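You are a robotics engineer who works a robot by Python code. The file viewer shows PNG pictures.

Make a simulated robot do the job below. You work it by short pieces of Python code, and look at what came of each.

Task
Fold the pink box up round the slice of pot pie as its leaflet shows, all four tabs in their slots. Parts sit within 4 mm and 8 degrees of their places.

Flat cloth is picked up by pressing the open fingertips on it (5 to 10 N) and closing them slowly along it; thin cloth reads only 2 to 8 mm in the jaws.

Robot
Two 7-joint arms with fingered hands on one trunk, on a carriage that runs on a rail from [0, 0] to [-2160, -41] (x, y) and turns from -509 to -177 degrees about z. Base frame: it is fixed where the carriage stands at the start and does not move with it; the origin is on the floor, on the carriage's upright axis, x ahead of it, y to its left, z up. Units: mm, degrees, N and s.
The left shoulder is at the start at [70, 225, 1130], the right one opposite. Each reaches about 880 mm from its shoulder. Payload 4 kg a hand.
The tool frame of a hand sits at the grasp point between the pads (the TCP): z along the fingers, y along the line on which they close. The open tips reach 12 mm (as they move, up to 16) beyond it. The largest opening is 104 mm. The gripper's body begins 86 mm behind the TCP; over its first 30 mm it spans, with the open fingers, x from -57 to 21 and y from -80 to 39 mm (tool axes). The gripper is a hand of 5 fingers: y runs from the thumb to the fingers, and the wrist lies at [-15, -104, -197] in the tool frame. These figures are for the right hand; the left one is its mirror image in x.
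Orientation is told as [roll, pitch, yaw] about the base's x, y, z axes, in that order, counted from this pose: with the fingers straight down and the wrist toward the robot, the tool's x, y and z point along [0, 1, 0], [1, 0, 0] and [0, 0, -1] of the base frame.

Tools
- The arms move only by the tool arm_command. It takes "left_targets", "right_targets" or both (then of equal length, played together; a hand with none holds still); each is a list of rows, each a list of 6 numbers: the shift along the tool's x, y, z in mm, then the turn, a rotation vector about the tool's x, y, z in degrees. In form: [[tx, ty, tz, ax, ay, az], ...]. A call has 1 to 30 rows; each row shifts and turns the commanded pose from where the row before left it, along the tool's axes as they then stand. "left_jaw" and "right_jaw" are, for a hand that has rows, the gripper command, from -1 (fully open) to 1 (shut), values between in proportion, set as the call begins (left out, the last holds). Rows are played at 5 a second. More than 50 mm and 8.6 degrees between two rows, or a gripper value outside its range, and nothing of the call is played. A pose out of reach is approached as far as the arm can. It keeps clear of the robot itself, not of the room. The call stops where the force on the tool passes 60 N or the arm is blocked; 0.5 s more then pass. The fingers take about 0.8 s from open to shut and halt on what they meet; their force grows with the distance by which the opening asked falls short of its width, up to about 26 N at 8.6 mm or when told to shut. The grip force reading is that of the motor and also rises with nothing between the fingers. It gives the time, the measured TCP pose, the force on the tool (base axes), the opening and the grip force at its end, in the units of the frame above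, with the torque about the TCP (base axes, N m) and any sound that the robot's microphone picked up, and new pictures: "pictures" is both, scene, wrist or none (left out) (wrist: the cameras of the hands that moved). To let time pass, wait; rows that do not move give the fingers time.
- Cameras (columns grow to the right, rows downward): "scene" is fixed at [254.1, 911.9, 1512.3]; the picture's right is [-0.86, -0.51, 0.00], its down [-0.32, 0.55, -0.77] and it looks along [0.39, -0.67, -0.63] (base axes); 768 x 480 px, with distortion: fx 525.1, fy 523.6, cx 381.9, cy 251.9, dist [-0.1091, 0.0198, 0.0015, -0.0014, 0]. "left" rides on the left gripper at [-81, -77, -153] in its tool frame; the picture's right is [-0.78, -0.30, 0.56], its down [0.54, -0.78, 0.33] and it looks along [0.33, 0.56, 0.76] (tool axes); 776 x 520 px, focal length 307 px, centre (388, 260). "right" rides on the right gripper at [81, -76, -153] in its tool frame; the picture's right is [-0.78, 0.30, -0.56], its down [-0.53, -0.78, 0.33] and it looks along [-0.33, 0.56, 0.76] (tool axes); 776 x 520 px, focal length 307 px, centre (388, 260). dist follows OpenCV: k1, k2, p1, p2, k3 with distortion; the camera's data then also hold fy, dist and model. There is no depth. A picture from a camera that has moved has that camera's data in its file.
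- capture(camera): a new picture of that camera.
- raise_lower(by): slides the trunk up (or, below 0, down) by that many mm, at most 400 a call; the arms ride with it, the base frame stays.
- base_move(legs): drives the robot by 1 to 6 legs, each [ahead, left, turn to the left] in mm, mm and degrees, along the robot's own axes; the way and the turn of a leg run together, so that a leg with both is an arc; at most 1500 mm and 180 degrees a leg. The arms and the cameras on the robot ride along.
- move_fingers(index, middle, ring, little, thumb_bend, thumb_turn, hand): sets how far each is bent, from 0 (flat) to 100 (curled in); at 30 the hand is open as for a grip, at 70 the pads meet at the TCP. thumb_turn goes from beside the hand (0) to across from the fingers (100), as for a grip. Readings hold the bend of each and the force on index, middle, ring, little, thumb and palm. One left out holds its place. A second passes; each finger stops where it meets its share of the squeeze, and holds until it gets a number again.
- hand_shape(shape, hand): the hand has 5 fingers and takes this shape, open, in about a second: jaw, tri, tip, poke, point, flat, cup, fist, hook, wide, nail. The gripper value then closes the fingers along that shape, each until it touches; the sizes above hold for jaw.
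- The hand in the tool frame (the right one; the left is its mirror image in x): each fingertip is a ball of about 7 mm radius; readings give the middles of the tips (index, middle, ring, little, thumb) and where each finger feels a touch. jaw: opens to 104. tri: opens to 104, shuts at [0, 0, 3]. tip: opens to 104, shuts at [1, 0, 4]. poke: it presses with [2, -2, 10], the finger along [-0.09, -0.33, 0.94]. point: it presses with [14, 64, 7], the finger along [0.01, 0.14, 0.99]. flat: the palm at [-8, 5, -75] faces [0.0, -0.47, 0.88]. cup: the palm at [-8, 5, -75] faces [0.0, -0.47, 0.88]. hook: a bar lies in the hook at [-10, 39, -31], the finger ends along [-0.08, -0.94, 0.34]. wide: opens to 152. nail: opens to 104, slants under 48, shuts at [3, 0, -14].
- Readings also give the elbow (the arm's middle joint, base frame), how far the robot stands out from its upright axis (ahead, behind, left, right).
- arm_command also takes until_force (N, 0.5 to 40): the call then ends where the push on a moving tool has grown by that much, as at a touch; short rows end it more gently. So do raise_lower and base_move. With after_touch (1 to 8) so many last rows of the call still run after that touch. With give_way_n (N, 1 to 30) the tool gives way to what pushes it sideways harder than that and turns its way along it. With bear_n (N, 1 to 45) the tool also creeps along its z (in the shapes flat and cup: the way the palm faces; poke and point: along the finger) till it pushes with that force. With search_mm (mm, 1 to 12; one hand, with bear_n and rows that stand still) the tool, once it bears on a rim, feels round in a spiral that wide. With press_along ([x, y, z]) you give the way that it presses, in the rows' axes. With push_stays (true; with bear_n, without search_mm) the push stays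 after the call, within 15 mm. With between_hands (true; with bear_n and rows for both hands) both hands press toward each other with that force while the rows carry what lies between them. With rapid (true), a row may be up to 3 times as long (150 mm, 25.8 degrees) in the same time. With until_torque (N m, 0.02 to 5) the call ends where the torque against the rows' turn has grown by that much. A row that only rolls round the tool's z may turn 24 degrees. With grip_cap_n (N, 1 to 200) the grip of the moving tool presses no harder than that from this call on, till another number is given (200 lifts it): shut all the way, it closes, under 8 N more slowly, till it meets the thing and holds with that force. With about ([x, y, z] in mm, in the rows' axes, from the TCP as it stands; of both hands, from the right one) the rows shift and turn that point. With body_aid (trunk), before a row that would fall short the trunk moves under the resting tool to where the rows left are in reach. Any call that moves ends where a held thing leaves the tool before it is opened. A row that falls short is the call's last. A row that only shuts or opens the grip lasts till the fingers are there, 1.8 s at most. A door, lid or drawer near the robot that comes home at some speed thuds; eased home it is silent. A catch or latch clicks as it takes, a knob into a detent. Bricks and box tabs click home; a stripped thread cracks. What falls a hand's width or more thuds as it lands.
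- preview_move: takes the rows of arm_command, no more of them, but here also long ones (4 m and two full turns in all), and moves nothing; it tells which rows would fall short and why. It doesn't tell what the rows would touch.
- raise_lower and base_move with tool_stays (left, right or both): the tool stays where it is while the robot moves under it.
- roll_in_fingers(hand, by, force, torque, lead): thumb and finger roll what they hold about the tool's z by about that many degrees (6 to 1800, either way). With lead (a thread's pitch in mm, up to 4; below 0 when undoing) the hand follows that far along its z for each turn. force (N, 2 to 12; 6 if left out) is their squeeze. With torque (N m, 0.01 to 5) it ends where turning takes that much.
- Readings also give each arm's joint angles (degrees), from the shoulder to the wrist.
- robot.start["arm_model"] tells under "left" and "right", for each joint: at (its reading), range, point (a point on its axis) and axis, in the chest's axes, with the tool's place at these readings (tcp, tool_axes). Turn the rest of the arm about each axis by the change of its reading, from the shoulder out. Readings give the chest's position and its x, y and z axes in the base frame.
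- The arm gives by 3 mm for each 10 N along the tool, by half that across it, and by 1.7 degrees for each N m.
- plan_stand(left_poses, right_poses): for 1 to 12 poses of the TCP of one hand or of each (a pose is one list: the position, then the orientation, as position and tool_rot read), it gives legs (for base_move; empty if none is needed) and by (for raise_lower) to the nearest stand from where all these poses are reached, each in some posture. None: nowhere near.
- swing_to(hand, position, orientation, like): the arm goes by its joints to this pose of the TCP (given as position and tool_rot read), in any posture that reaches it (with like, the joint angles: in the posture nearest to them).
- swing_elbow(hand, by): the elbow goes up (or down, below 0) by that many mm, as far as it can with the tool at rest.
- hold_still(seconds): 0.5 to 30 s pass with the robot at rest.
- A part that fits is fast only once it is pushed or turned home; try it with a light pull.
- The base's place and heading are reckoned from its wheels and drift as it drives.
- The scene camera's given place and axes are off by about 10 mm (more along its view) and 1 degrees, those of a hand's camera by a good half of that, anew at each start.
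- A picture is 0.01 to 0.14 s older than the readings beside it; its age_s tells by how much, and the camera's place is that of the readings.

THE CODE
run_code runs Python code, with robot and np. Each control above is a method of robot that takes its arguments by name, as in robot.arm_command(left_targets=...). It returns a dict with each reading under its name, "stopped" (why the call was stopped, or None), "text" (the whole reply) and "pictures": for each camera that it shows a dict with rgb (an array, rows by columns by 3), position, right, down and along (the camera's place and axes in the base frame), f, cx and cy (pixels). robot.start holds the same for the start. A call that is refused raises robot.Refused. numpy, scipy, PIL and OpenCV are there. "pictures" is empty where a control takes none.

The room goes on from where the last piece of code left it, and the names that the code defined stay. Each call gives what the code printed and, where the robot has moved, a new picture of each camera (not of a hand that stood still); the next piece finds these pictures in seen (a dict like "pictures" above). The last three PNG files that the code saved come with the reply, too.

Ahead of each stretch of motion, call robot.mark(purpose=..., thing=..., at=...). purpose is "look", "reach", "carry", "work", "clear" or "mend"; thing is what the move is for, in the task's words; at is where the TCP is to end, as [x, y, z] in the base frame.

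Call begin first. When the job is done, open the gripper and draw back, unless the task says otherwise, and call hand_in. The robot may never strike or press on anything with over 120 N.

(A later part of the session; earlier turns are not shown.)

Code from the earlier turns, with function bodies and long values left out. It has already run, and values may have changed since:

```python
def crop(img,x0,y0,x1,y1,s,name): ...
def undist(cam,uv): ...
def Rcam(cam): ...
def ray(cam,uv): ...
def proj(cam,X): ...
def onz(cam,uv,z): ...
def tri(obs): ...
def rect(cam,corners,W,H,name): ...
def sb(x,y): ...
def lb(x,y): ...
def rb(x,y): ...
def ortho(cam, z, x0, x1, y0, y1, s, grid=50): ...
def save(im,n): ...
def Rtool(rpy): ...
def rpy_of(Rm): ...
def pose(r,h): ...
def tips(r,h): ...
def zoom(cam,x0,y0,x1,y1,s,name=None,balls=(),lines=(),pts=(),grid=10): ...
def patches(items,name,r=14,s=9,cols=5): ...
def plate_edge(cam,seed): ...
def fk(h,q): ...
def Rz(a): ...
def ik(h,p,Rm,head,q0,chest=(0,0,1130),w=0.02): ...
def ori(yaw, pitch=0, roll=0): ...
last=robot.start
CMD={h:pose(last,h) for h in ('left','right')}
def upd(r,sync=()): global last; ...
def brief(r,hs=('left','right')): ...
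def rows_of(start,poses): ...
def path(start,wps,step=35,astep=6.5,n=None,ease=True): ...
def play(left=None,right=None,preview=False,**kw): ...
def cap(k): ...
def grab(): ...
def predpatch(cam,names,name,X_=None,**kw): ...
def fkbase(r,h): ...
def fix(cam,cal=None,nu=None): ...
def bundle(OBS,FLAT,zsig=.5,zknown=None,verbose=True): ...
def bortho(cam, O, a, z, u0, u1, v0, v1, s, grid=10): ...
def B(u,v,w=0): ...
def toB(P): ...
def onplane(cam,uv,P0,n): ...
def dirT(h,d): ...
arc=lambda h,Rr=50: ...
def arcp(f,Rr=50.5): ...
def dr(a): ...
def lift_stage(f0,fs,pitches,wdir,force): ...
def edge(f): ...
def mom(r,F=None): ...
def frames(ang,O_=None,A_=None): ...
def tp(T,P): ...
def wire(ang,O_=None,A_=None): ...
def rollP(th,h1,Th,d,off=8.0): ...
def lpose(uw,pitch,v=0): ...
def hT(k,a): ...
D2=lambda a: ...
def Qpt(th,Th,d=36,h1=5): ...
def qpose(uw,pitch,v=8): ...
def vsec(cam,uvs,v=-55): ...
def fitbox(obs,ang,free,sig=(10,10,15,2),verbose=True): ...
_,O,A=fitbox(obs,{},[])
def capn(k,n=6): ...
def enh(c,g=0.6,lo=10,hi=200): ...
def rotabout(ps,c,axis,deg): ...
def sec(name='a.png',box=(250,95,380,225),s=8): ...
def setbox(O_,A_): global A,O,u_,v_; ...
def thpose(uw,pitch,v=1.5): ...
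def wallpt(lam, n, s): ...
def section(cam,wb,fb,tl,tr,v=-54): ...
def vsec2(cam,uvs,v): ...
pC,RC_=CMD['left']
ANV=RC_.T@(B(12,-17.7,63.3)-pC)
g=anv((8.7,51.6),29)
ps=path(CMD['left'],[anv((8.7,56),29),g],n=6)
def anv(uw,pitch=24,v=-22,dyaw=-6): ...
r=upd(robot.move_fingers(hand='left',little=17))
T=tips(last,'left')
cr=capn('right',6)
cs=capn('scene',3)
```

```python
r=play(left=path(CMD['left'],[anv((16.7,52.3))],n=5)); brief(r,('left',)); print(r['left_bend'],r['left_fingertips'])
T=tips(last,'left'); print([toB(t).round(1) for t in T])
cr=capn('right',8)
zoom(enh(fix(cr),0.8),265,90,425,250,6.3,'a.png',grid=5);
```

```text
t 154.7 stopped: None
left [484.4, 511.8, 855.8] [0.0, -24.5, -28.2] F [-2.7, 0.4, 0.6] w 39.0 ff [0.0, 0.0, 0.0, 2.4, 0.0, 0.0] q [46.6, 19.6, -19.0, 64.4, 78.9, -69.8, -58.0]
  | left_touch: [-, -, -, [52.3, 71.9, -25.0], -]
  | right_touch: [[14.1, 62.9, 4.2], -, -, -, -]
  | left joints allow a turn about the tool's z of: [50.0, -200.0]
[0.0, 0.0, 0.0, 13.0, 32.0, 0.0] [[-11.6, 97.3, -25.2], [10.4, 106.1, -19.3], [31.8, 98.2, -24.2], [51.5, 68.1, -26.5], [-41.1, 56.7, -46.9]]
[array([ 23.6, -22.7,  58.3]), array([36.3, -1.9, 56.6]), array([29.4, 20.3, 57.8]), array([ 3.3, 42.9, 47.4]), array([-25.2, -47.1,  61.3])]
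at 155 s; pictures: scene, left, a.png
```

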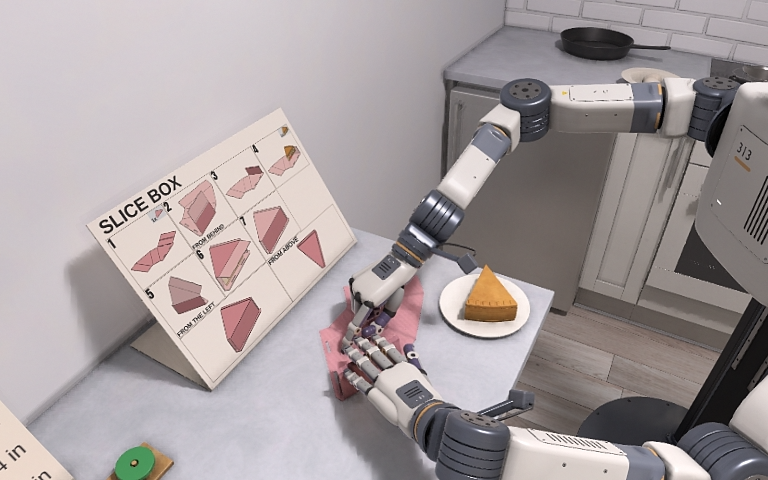

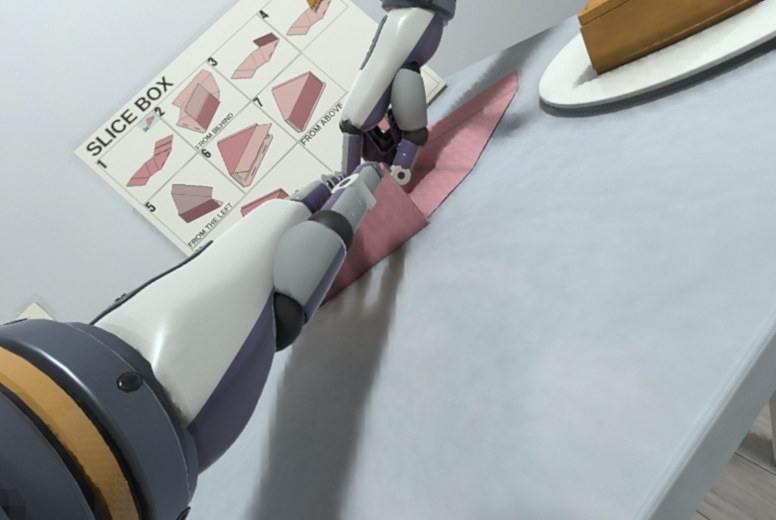

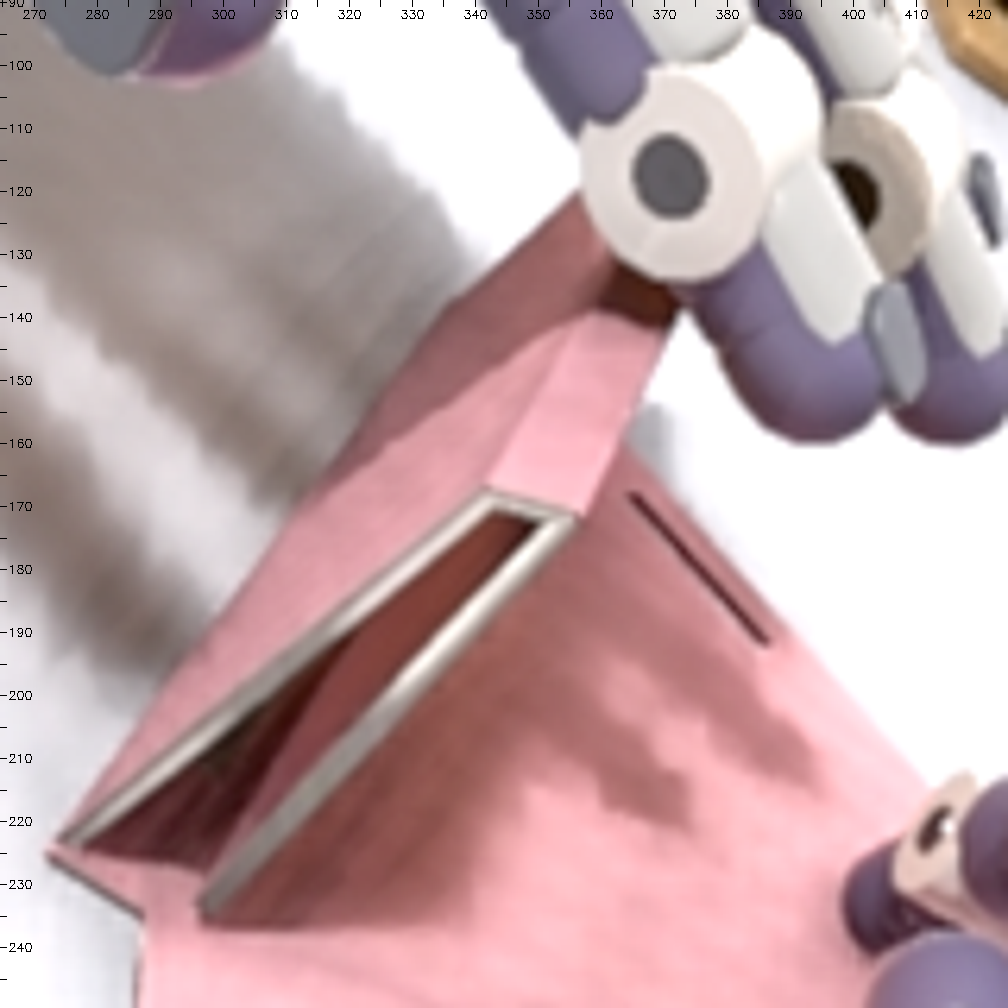

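```python
section(cr,(275.5,223.7),(297.7,234.3),(342,166.3),(357.5,171.7))
print(vsec(cr,[(275.5,223.7),(357.5,171.7)],-54),'index tip',vsec(cr,[(392,146)],-22.7))
```

```text
lam 11.6 tilt 21.3 phi 3.3 f 11.35 h 2.06 H1 57.1 H2 114.7 Lw 49.0 Lf 48.4 strip 6.6
[[  1.7 -54.    0.1]
 [ 16.8 -54.   50.5]] index tip [[ 25.5 -22.7  55.5]]
at 155 s; pictures: none, as the robot has not moved
```

```python
r=play(left=path(CMD['left'],[anv((15.2,38))],n=6)); brief(r,('left',)); print(r['left_bend'],r['left_fingertips'])
T=tips(last,'left'); print([toB(t).round(1) for t in T], toB(pose(r,'left')[0])-toB(CMD['left'][0]))
cr=capn('right',8)
zoom(enh(fix(cr),0.8),265,90,425,250,6.3,'a.png',grid=5);
```

```text
t 156.4 stopped: None
left [485.4, 512.6, 847.7] [0.6, -25.6, -28.2] F [-1.4, -0.2, 7.9] w 39.4 ff [2.3, 0.7, 0.8, 5.6, 0.0, 0.1] q [45.8, 19.2, -18.4, 63.5, 79.6, -68.7, -60.2]
  | left_touch: [[-12.2, 89.1, -29.0], [10.3, 87.5, -30.1], [31.9, 85.7, -30.7], [51.5, 77.2, -29.7], -]
  | right_touch: [[14.5, 61.8, 3.4], -, -, -, -]
  | left joints allow a turn about the tool's z of: [50.0, -200.0]
[0.0, 0.0, 0.0, 7.0, 32.0, 0.0] [[-12.0, 98.2, -26.7], [10.1, 106.4, -20.2], [31.7, 99.5, -24.8], [51.1, 71.2, -31.1], [-41.1, 56.7, -46.9]]
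[array([ 23.1, -22.1,  53.4]), array([35.5, -1.2, 51.3]), array([29.6, 21.2, 52.6]), array([ 3.4, 43.4, 46.3]), array([-25.7, -46.4,  53.4])] [0.15763918 1.41765514 6.22394528]
at 156 s; pictures: scene, left, a.png
```

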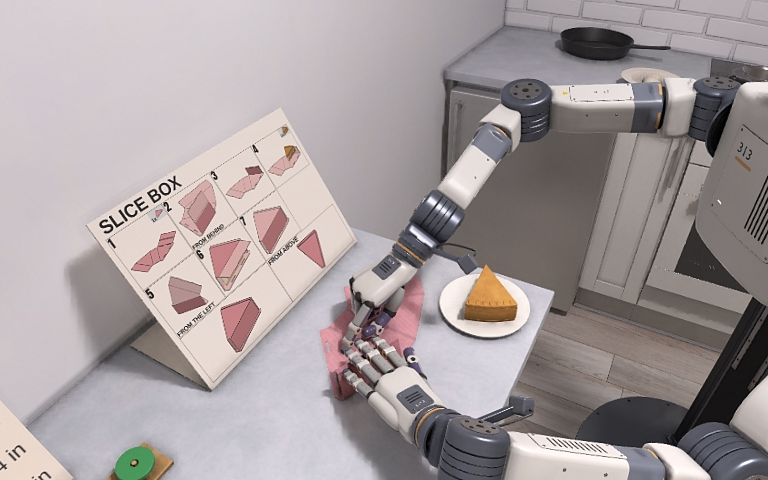

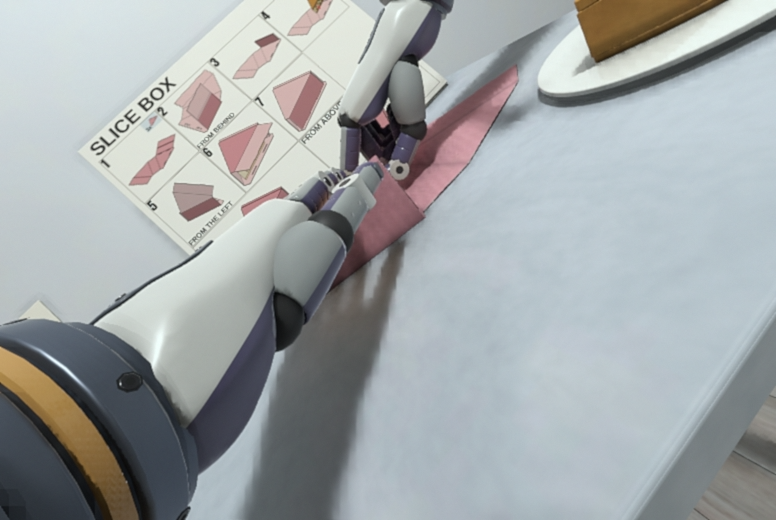

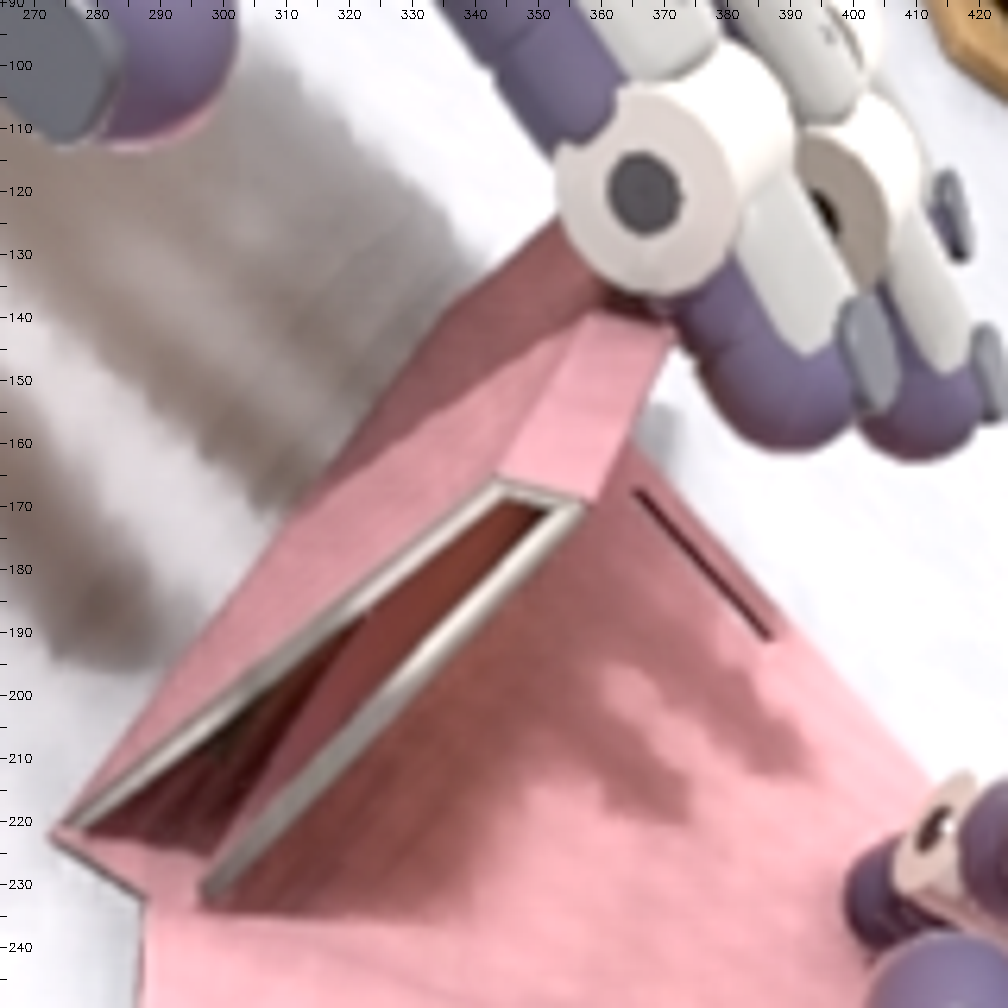

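```python
r=upd(robot.move_fingers(hand='left',little=40)); brief(r,('left',))
r=play(left=path(CMD['left'],[anv((13.5,29),22),anv((6,27),21.5)],n=8)); brief(r,('left',)); print(r['left_bend'],r['left_fingertips'])
T=tips(last,'left'); print([toB(t).round(1) for t in T], toB(pose(r,'left')[0])-toB(CMD['left'][0]))
cr=capn('right',8)
zoom(enh(fix(cr),0.8),265,90,425,250,6.3,'a.png',grid=5);
```

```text
t 157.3 stopped: None
left [485.6, 512.3, 849.5] [1.0, -25.7, -28.3] F [1.2, 0.6, 9.9] w 39.2 ff [1.5, 0.1, 0.1, 9.6, 0.1, 0.1] q [45.7, 19.2, -18.4, 63.7, 79.6, -68.6, -60.3]
  | left_mean force: [-0.13, 0.26, 8.43]
  | left_touch: [[-12.1, 87.5, -28.3], -, -, [54.7, 76.1, -28.2], -]
  | right_mean force: [0.54, -0.32, 7.19]
  | right_touch: [[13.5, 62.1, 3.7], -, -, -, -]
t 159.4 stopped: None
left [475.4, 518.1, 848.6] [1.6, -24.3, -28.3] F [1.1, 1.2, 17.0] w 40.3 ff [4.3, 2.5, 1.3, 11.2, 0.1, 0.0] q [45.0, 20.6, -18.5, 65.4, 79.0, -69.1, -59.4]
  | left_touch: [[-12.3, 90.8, -31.0], [9.3, 87.8, -31.1], [32.1, 87.9, -30.5], [54.7, 79.1, -30.5], -]
  | right_touch: [[13.9, 61.4, 3.4], -, -, -, -]
  | left joints allow a turn about the tool's z of: [50.0, -200.0]
[0.0, 0.0, 0.0, 5.0, 32.0, 0.0] [[-12.4, 100.2, -28.6], [11.1, 108.1, -21.8], [33.2, 98.7, -25.4], [51.2, 72.0, -32.1], [-41.1, 56.7, -46.9]]
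[array([ 14.3, -22.1,  54.8]), array([26.5,  0.4, 52.5]), array([18.6, 23.3, 52.5]), array([-6.6, 44. , 48. ]), array([-35.4, -46.1,  52.9])] [ 0.44109661  2.4934263  15.05255828]
at 160 s; pictures: scene, right, left, a.png
```

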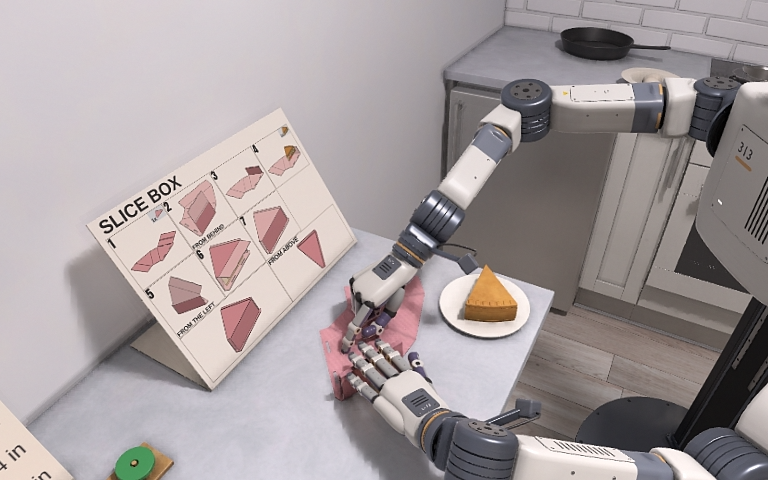

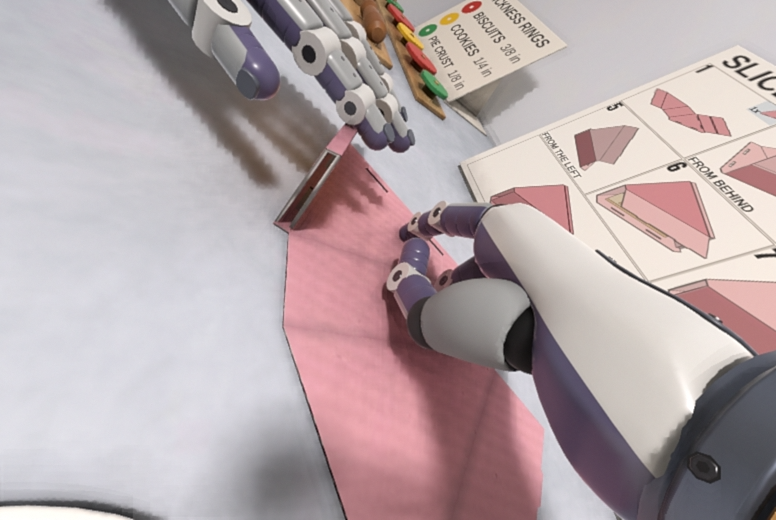

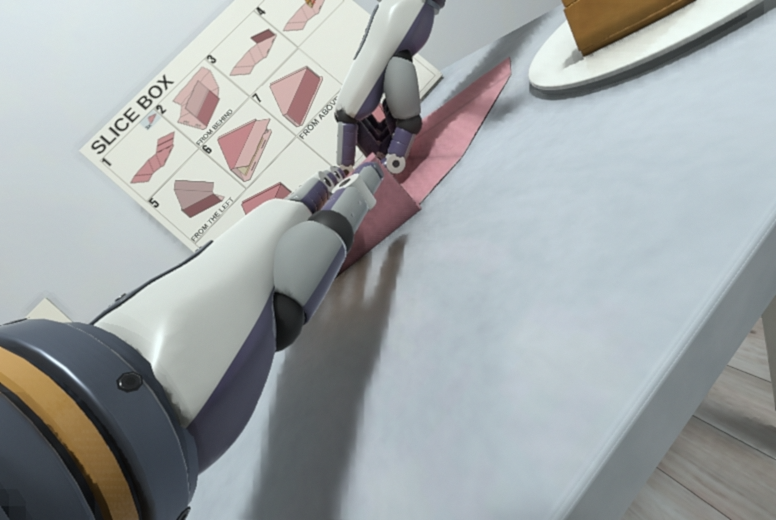

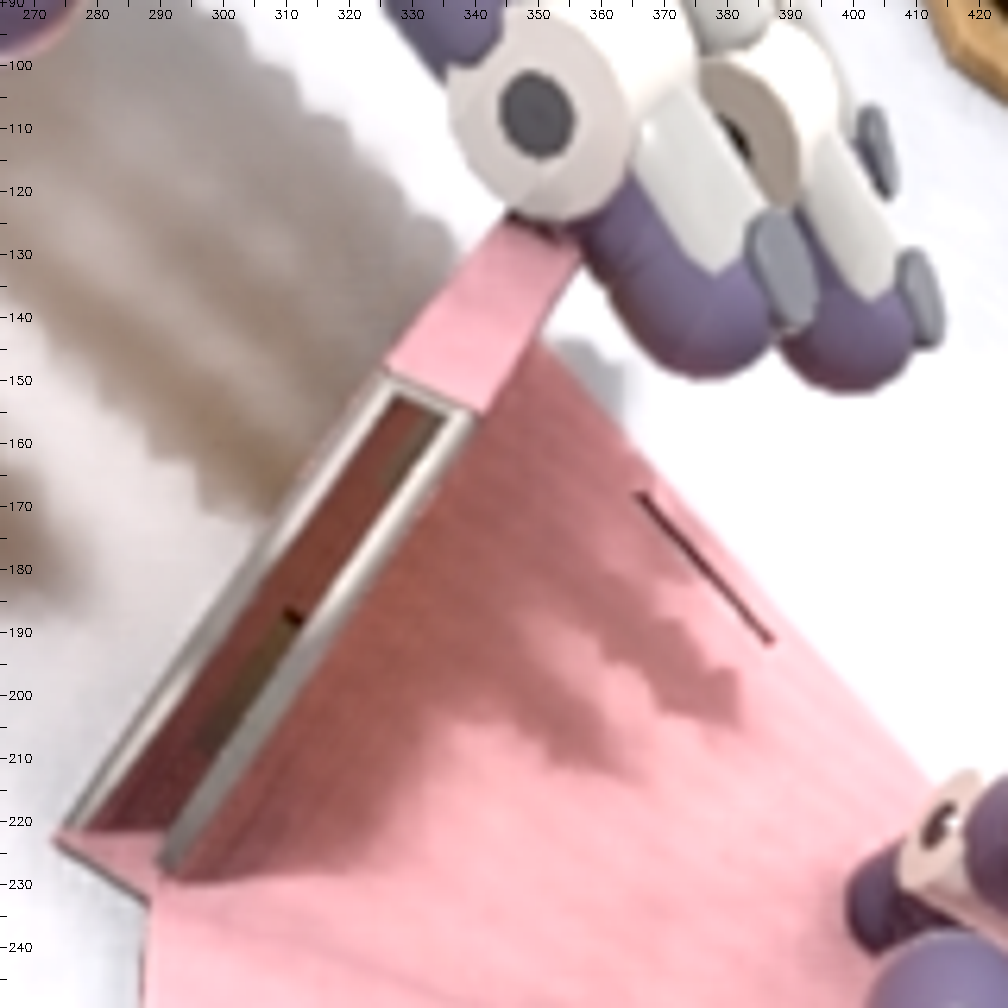

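```python
zoom(enh(fix(cr),0.65),266,175,331,240,15,'a.png',grid=5);
zoom(fix(cr),310,135,360,175,20,'b.png',grid=5);
section(cr,(276.5,220.7),(291,227.3),(325.7,147.7),(341.7,155.3))
print(vsec(cr,[(276.5,220.7),(341.7,155.3)],-52))
for p in [(272.5,222.7),(309.5,186),(295,208)]:
    print(p,toB(onz(fix(cr),[p],O[2])).round(1))
```

```text
lam 1.4 tilt 14.5 phi -1.6 f 7.29 h 1.54 H1 74.1 H2 102.9 Lw 48.6 Lf 48.8 strip 6.8
[[ -0.9 -52.   -0.1]
 [  6.  -52.   51.1]]
(272.5, 222.7) [[ -1.9 -54.7   0. ]]
(309.5, 186) [[  2.9 -12.1   0. ]]
(295, 208) [[  3.  -36.2   0. ]]
at 160 s; pictures: a.png, b.png
```

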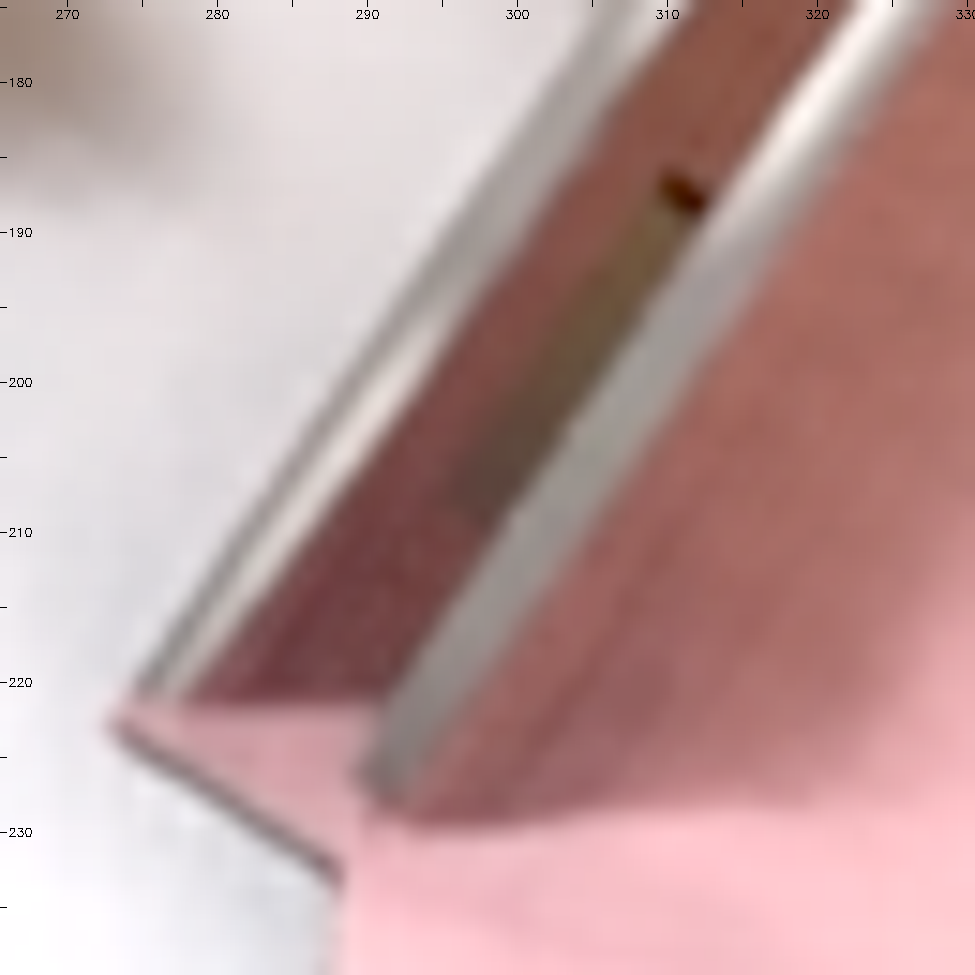

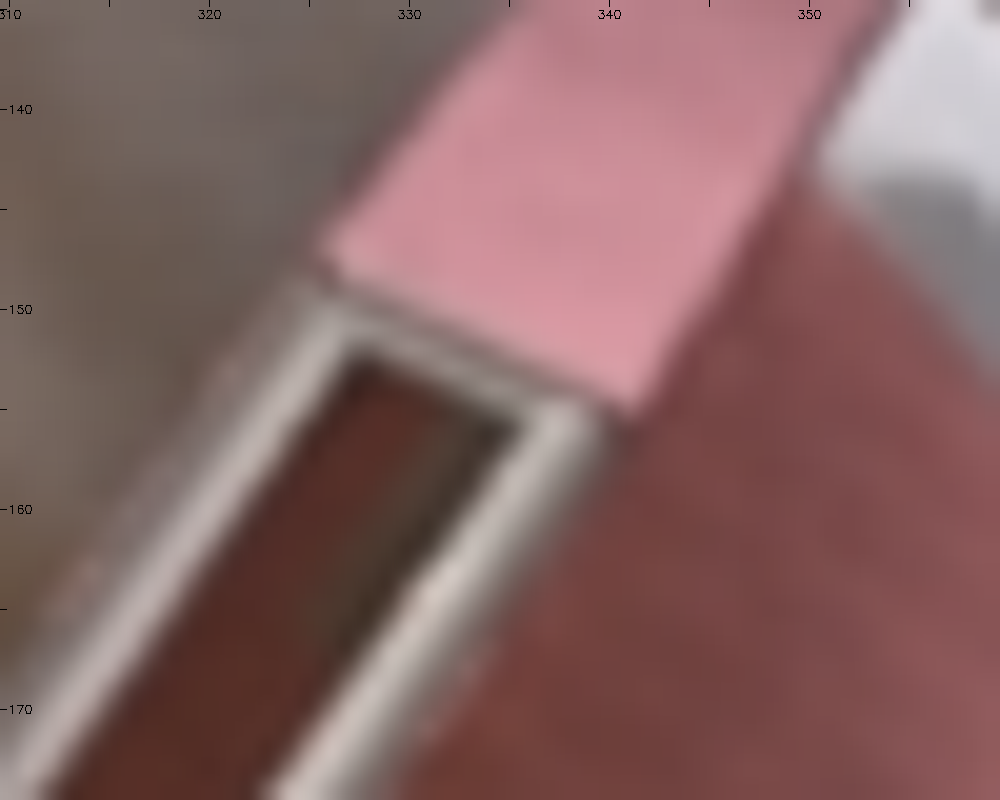

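```python
r=upd(robot.move_fingers(hand='left',little=0)); brief(r,('left',))
r=play(left=path(CMD['left'],[anv((4.5,20),20),anv((-2.5,18.5),20)],n=8)); brief(r,('left',)); print(r['left_bend'],r['left_fingertips'])
T=tips(last,'left'); print([toB(t).round(1) for t in T], toB(pose(r,'left')[0])-toB(CMD['left'][0]))
cr=capn('right',8)
zoom(enh(fix(cr),0.8),255,80,425,250,6,'a.png',grid=5);
```

```text
t 160.9 stopped: None
left [472.7, 517.8, 845.4] [0.5, -24.1, -27.9] F [0.5, 0.2, 14.8] w 40.5 ff [5.0, 6.5, 3.4, 3.2, 0.1, 0.0] q [45.1, 20.5, -18.6, 64.9, 79.1, -69.5, -59.1]
  | left_mean force: [0.13, -0.22, 14.37]
  | left_touch: [[-12.4, 92.8, -32.6], [10.6, 89.5, -34.1], [31.6, 88.5, -34.2], [52.9, 79.5, -33.5], -]
  | right_mean force: [0.89, 0.95, 7.5]
  | right_touch: [[13.6, 60.9, 4.0], -, -, -, -]
t 163.0 stopped: None
left [466.2, 522.4, 843.8] [1.6, -24.0, -28.2] F [-1.7, 1.3, 19.3] w 40.9 ff [6.0, 4.5, 6.0, 7.2, 0.0, 0.0] q [44.1, 21.5, -18.2, 66.2, 79.3, -69.5, -59.7]
  | left_touch: [[-12.4, 92.9, -34.2], [10.5, 90.6, -33.4], [31.6, 87.5, -34.8], [55.4, 80.7, -35.0], -]
  | right_touch: [[12.8, 60.1, 5.0], -, -, -, -]
  | left joints allow a turn about the tool's z of: [50.0, -200.0]
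[0.0, 0.0, 0.0, 0.0, 32.0, 0.0] [[-12.6, 102.3, -32.4], [11.2, 110.0, -25.0], [33.2, 103.1, -30.4], [52.2, 75.0, -35.7], [-41.1, 56.7, -46.9]]
[array([  4.9, -21.8,  53.9]), array([17.1,  1. , 50.9]), array([10.7, 23.6, 53.6]), array([-15.2,  45.3,  47.5]), array([-45.2, -45.6,  47.9])] [ 0.18537095  2.86721506 16.85983282]
at 163 s; pictures: scene, left, a.png
```

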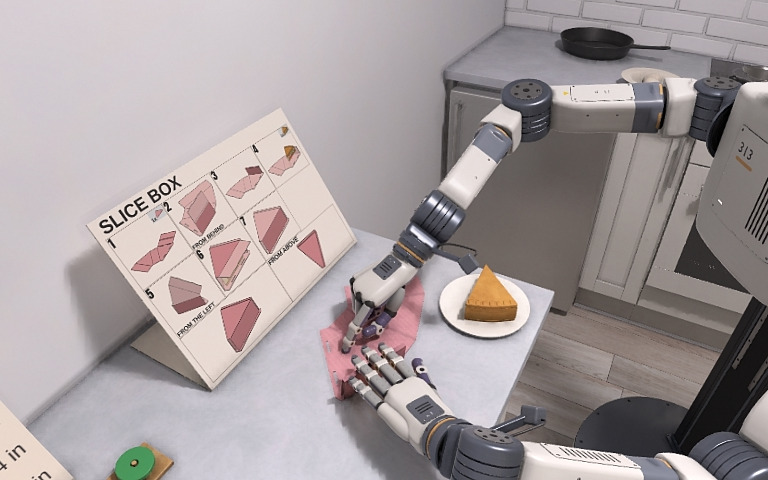

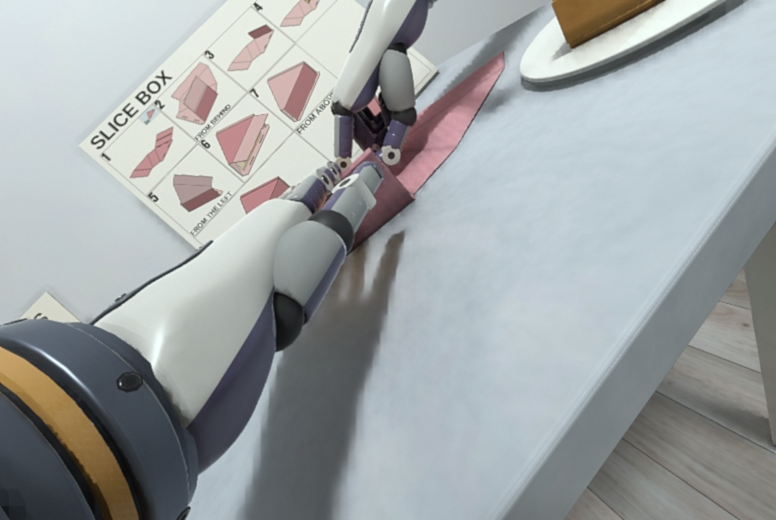

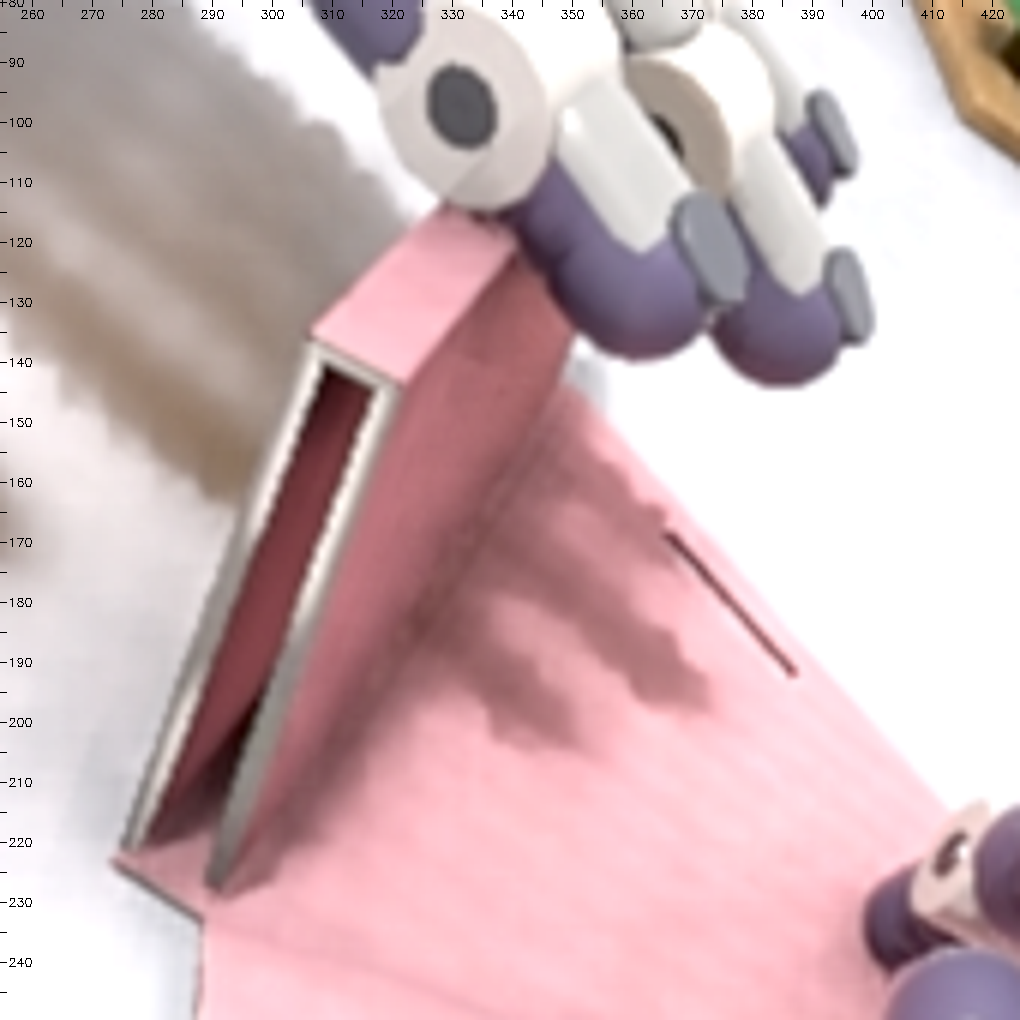

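```python
zoom(enh(fix(cr),0.65),266,190,316,240,20,'a.png',grid=5);
zoom(fix(cr),292,122,342,162,20,'b.png',grid=5);
section(cr,(276.3,221.3),(290.7,227.3),(306.3,134.7),(322.3,143.7),v=-52)
print('index DIP',vsec(cr,[(331.5,97.5)],-29),'tip',vsec(cr,[(359,124)],-21.8))
```

```text
lam -8.7 tilt 10.0 phi -11.5 f 7.21 h 1.86 H1 88.8 H2 88.5 Lw 49.6 Lf 49.3 strip 6.8
index DIP [[-10.5 -29.   55.9]] tip [[  5.1 -21.8  51.7]]
at 163 s; pictures: a.png, b.png
```

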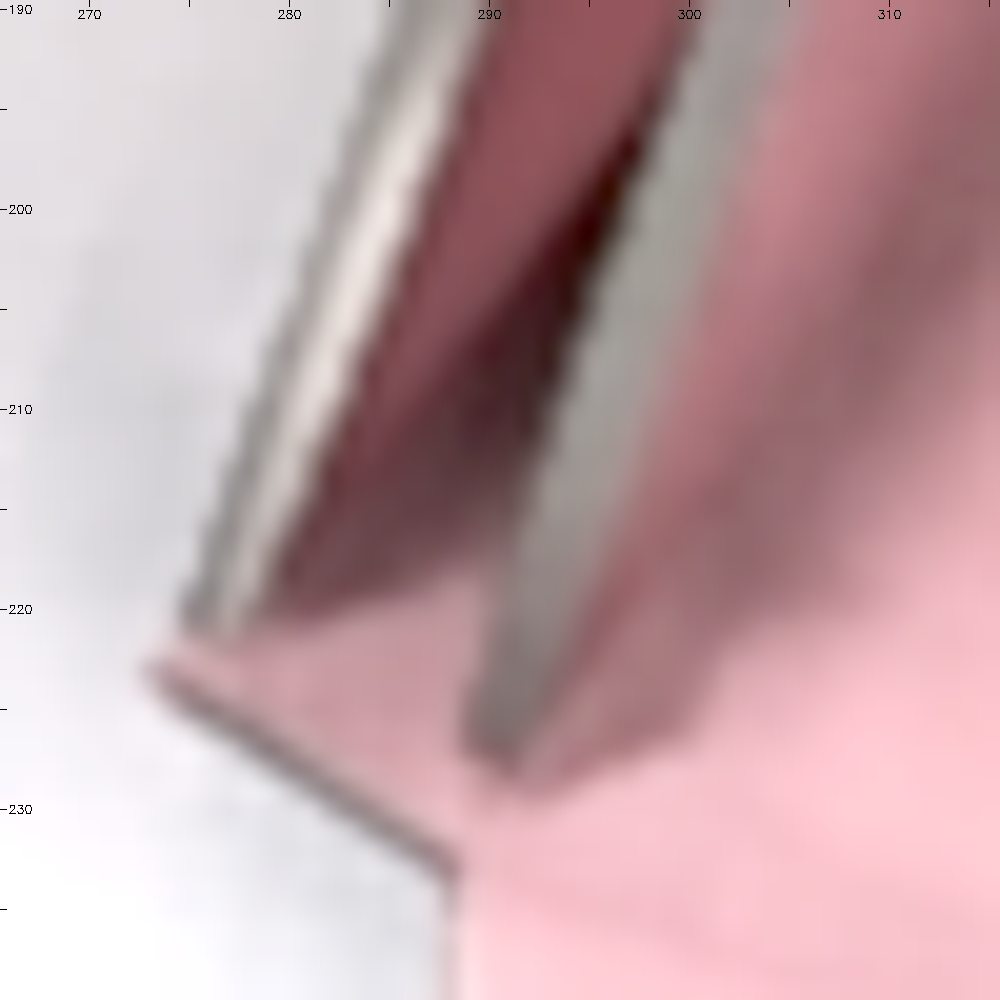

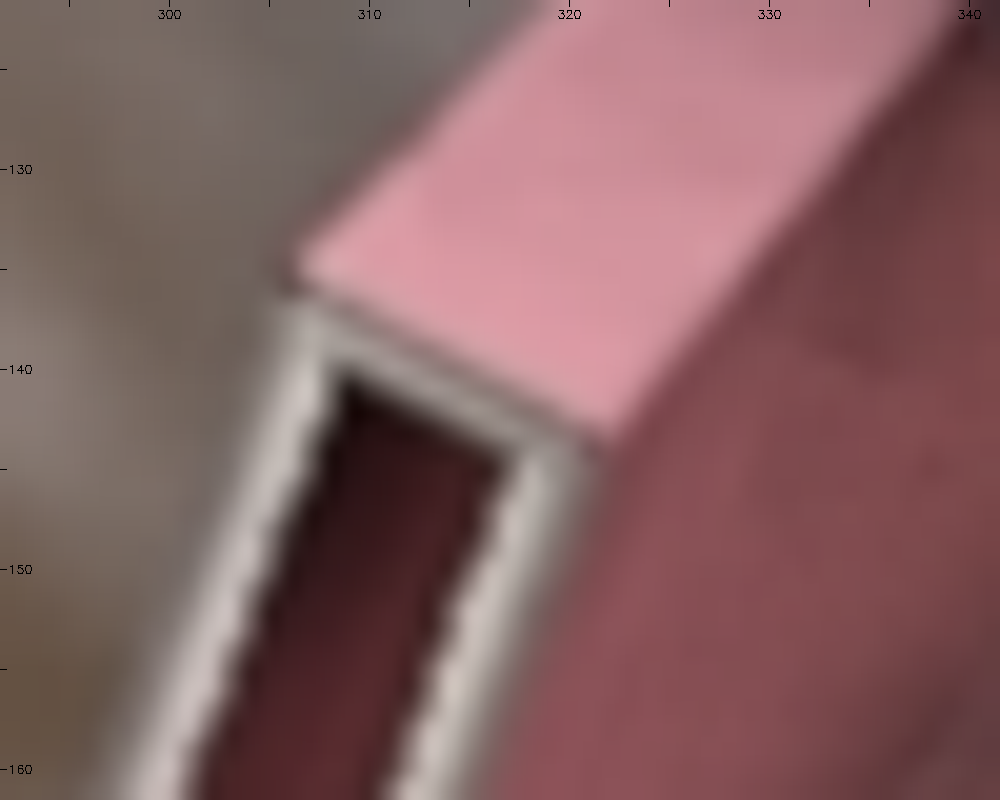

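```python
r=play(left=path(CMD['left'],[anv((-10.3,15.5),23)],n=6)); brief(r,('left',)); print(r['left_bend'],r['left_fingertips'])
cr=capn('right',8)
zoom(enh(fix(cr),0.8),245,70,415,240,6,'a.png',grid=5);
```

```text
t 164.8 stopped: None
left [460.6, 525.3, 835.8] [1.3, -27.2, -28.1] F [-7.0, 0.9, 18.1] w 41.0 ff [7.7, 5.7, 5.7, 9.9, 0.0, 0.0] q [41.8, 21.5, -16.0, 66.0, 82.1, -68.6, -63.0]
  | left_touch: [[-12.1, 92.1, -34.9], [9.8, 91.4, -34.8], [31.9, 88.2, -34.6], [55.7, 81.8, -36.0], -]
  | right_touch: [[13.4, 60.1, 3.7], -, -, -, -]
  | left joints allow a turn about the tool's z of: [50.0, -210.0]
  | heard: click, click
[0.0, 0.0, 0.0, 0.0, 32.0, 0.0] [[-12.0, 102.6, -33.0], [11.2, 110.0, -25.0], [32.9, 101.6, -29.3], [52.2, 75.0, -35.7], [-41.1, 56.7, -46.9]]
at 165 s; pictures: scene, left, a.png
```

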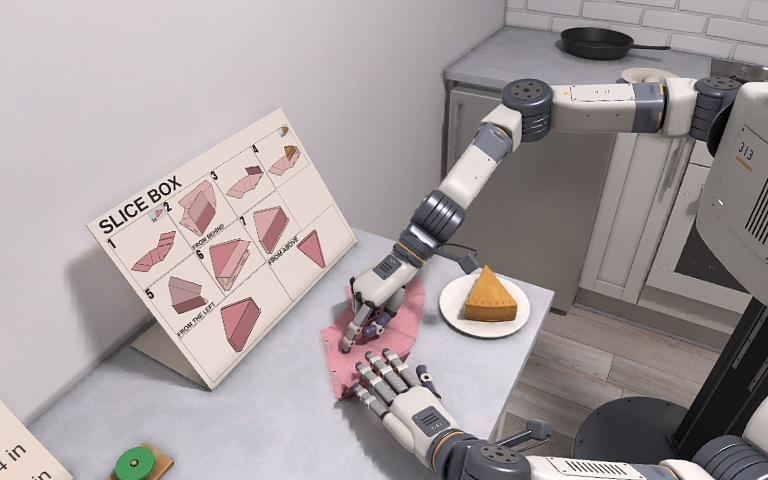

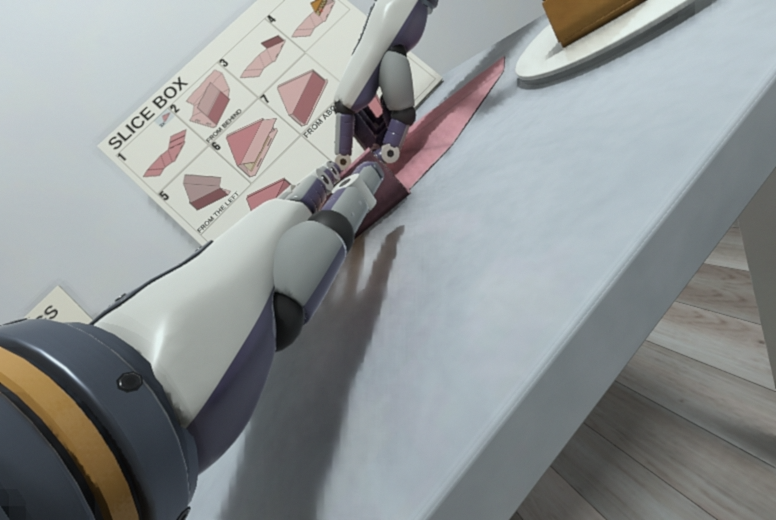

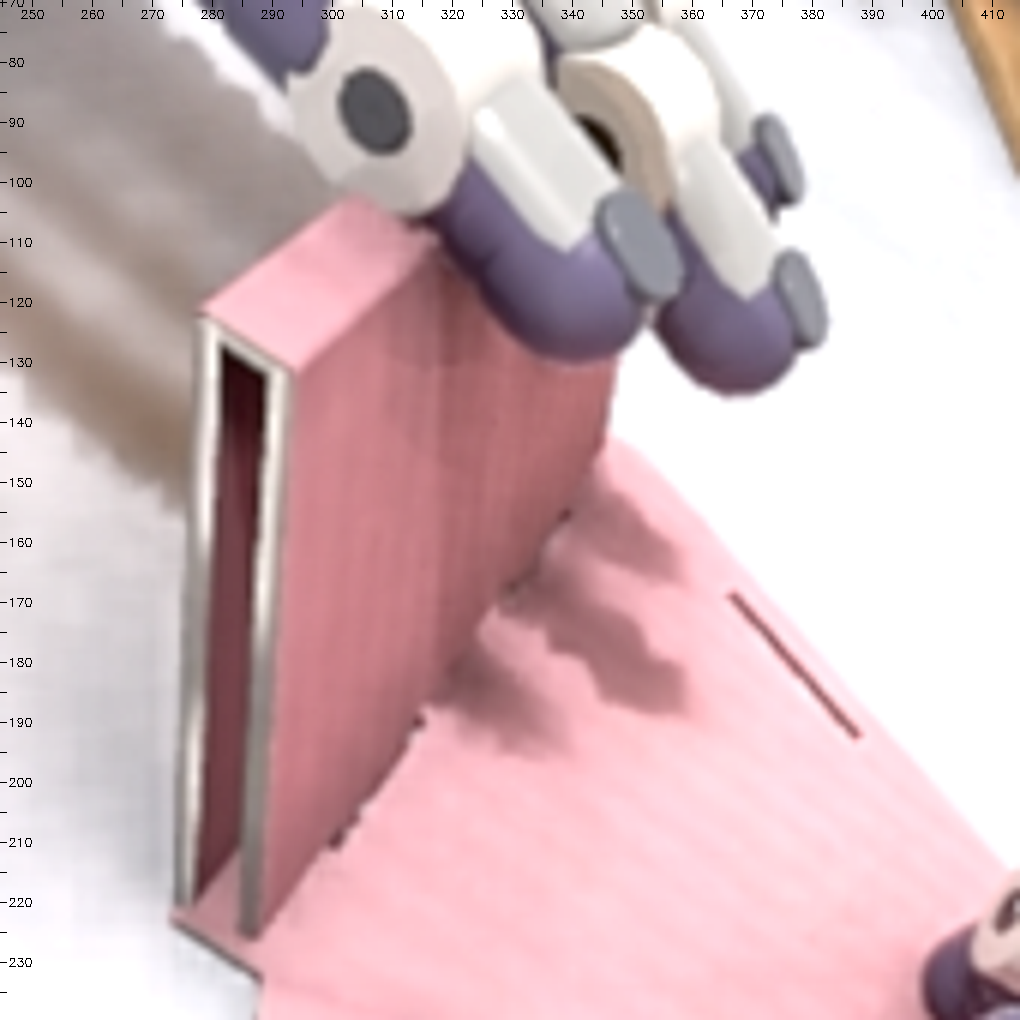

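```python
section(cr,(275.3,220.7),(286.5,225.7),(277.7,121),(294.5,131.3),v=-52)
zoom(enh(fix(cr),0.65),266,180,326,240,16,'a.png',grid=5);
zoom(fix(cr),266,108,316,148,20,'b.png',grid=5);
print(toB(pose(last,'left')[0])-toB(CMD['left'][0]))
```

```text
lam -21.6 tilt 7.2 phi -22.3 f 5.70 h 1.26 H1 104.4 H2 74.9 Lw 49.9 Lf 49.7 strip 7.0
[-1.11577367  3.74177302 15.60814689]
at 165 s; pictures: a.png, b.png
```

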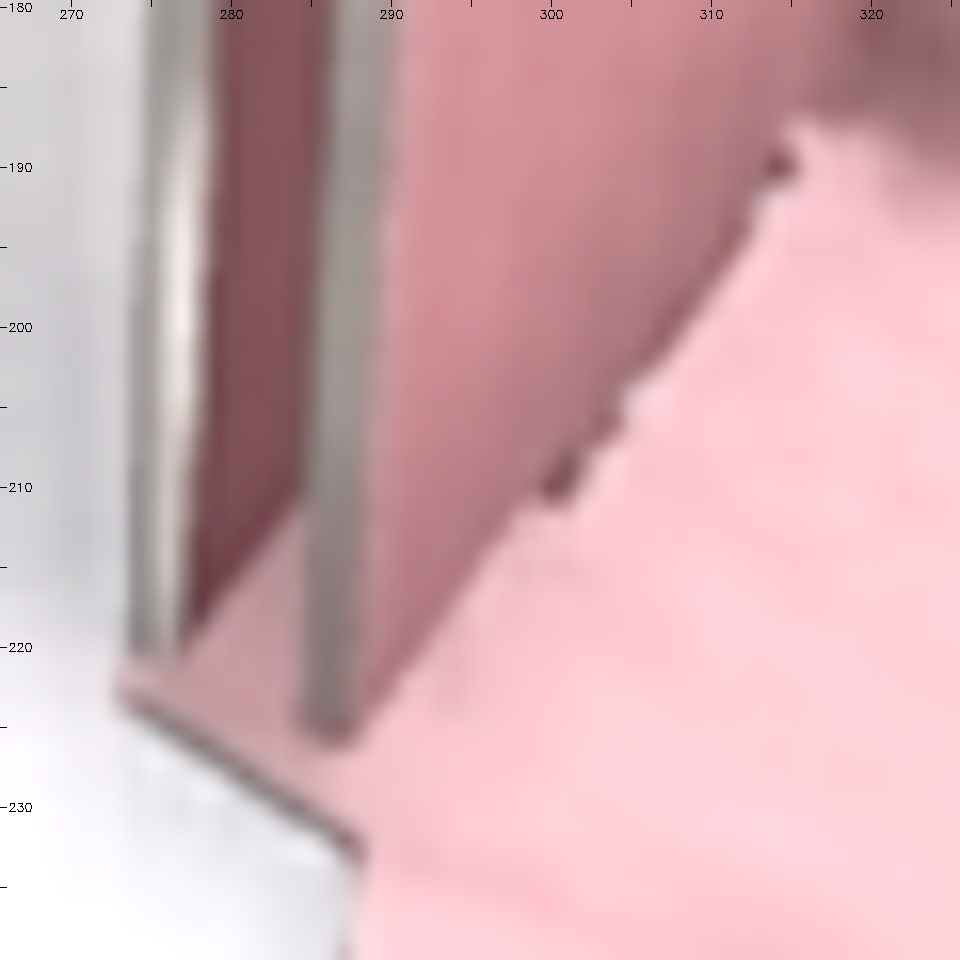

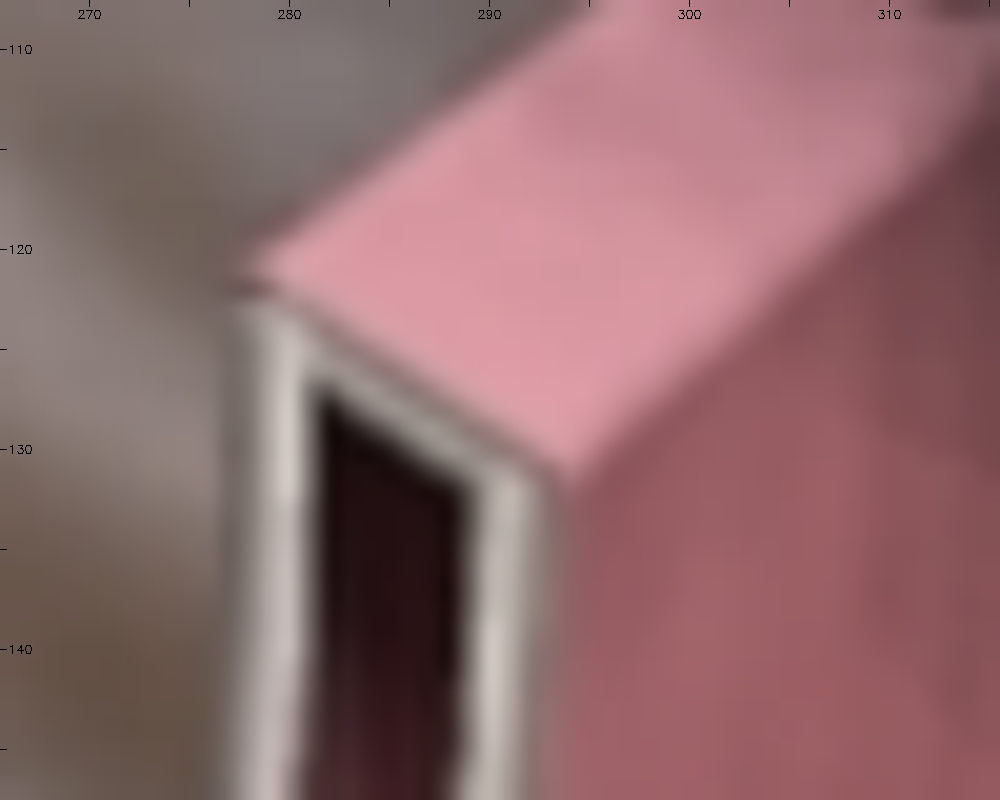

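```python
r=play(left=path(CMD['left'],[anv((-2.5,22),21.5),anv((6,31),22),anv((7,44),24)],n=12)); brief(r,('left',)); print(r['left_fingertips'])
cr=capn('right',8)
zoom(enh(fix(cr),0.8),255,80,425,250,6,'a.png',grid=5);
```

```text
t 167.7 stopped: None
left [477.3, 516.1, 851.1] [0.3, -24.7, -28.0] F [-0.3, 0.1, 1.7] w 39.6 ff [1.1, 0.0, 0.8, 0.0, 0.0, 0.0] q [45.3, 20.3, -18.2, 65.2, 79.3, -69.8, -58.9]
  | left_touch: [[-11.8, 87.2, -29.4], -, [31.3, 83.6, -30.4], -, -]
  | right_touch: [[14.3, 60.5, 3.5], -, -, -, -]
  | left joints allow a turn about the tool's z of: [50.0, -200.0]
  | heard: click, click, click, click
[[-11.9, 98.0, -25.7], [10.7, 105.5, -20.0], [33.5, 98.2, -25.1], [52.9, 78.8, -38.1], [-41.1, 56.7, -46.9]]
at 168 s; pictures: scene, left, a.png
```

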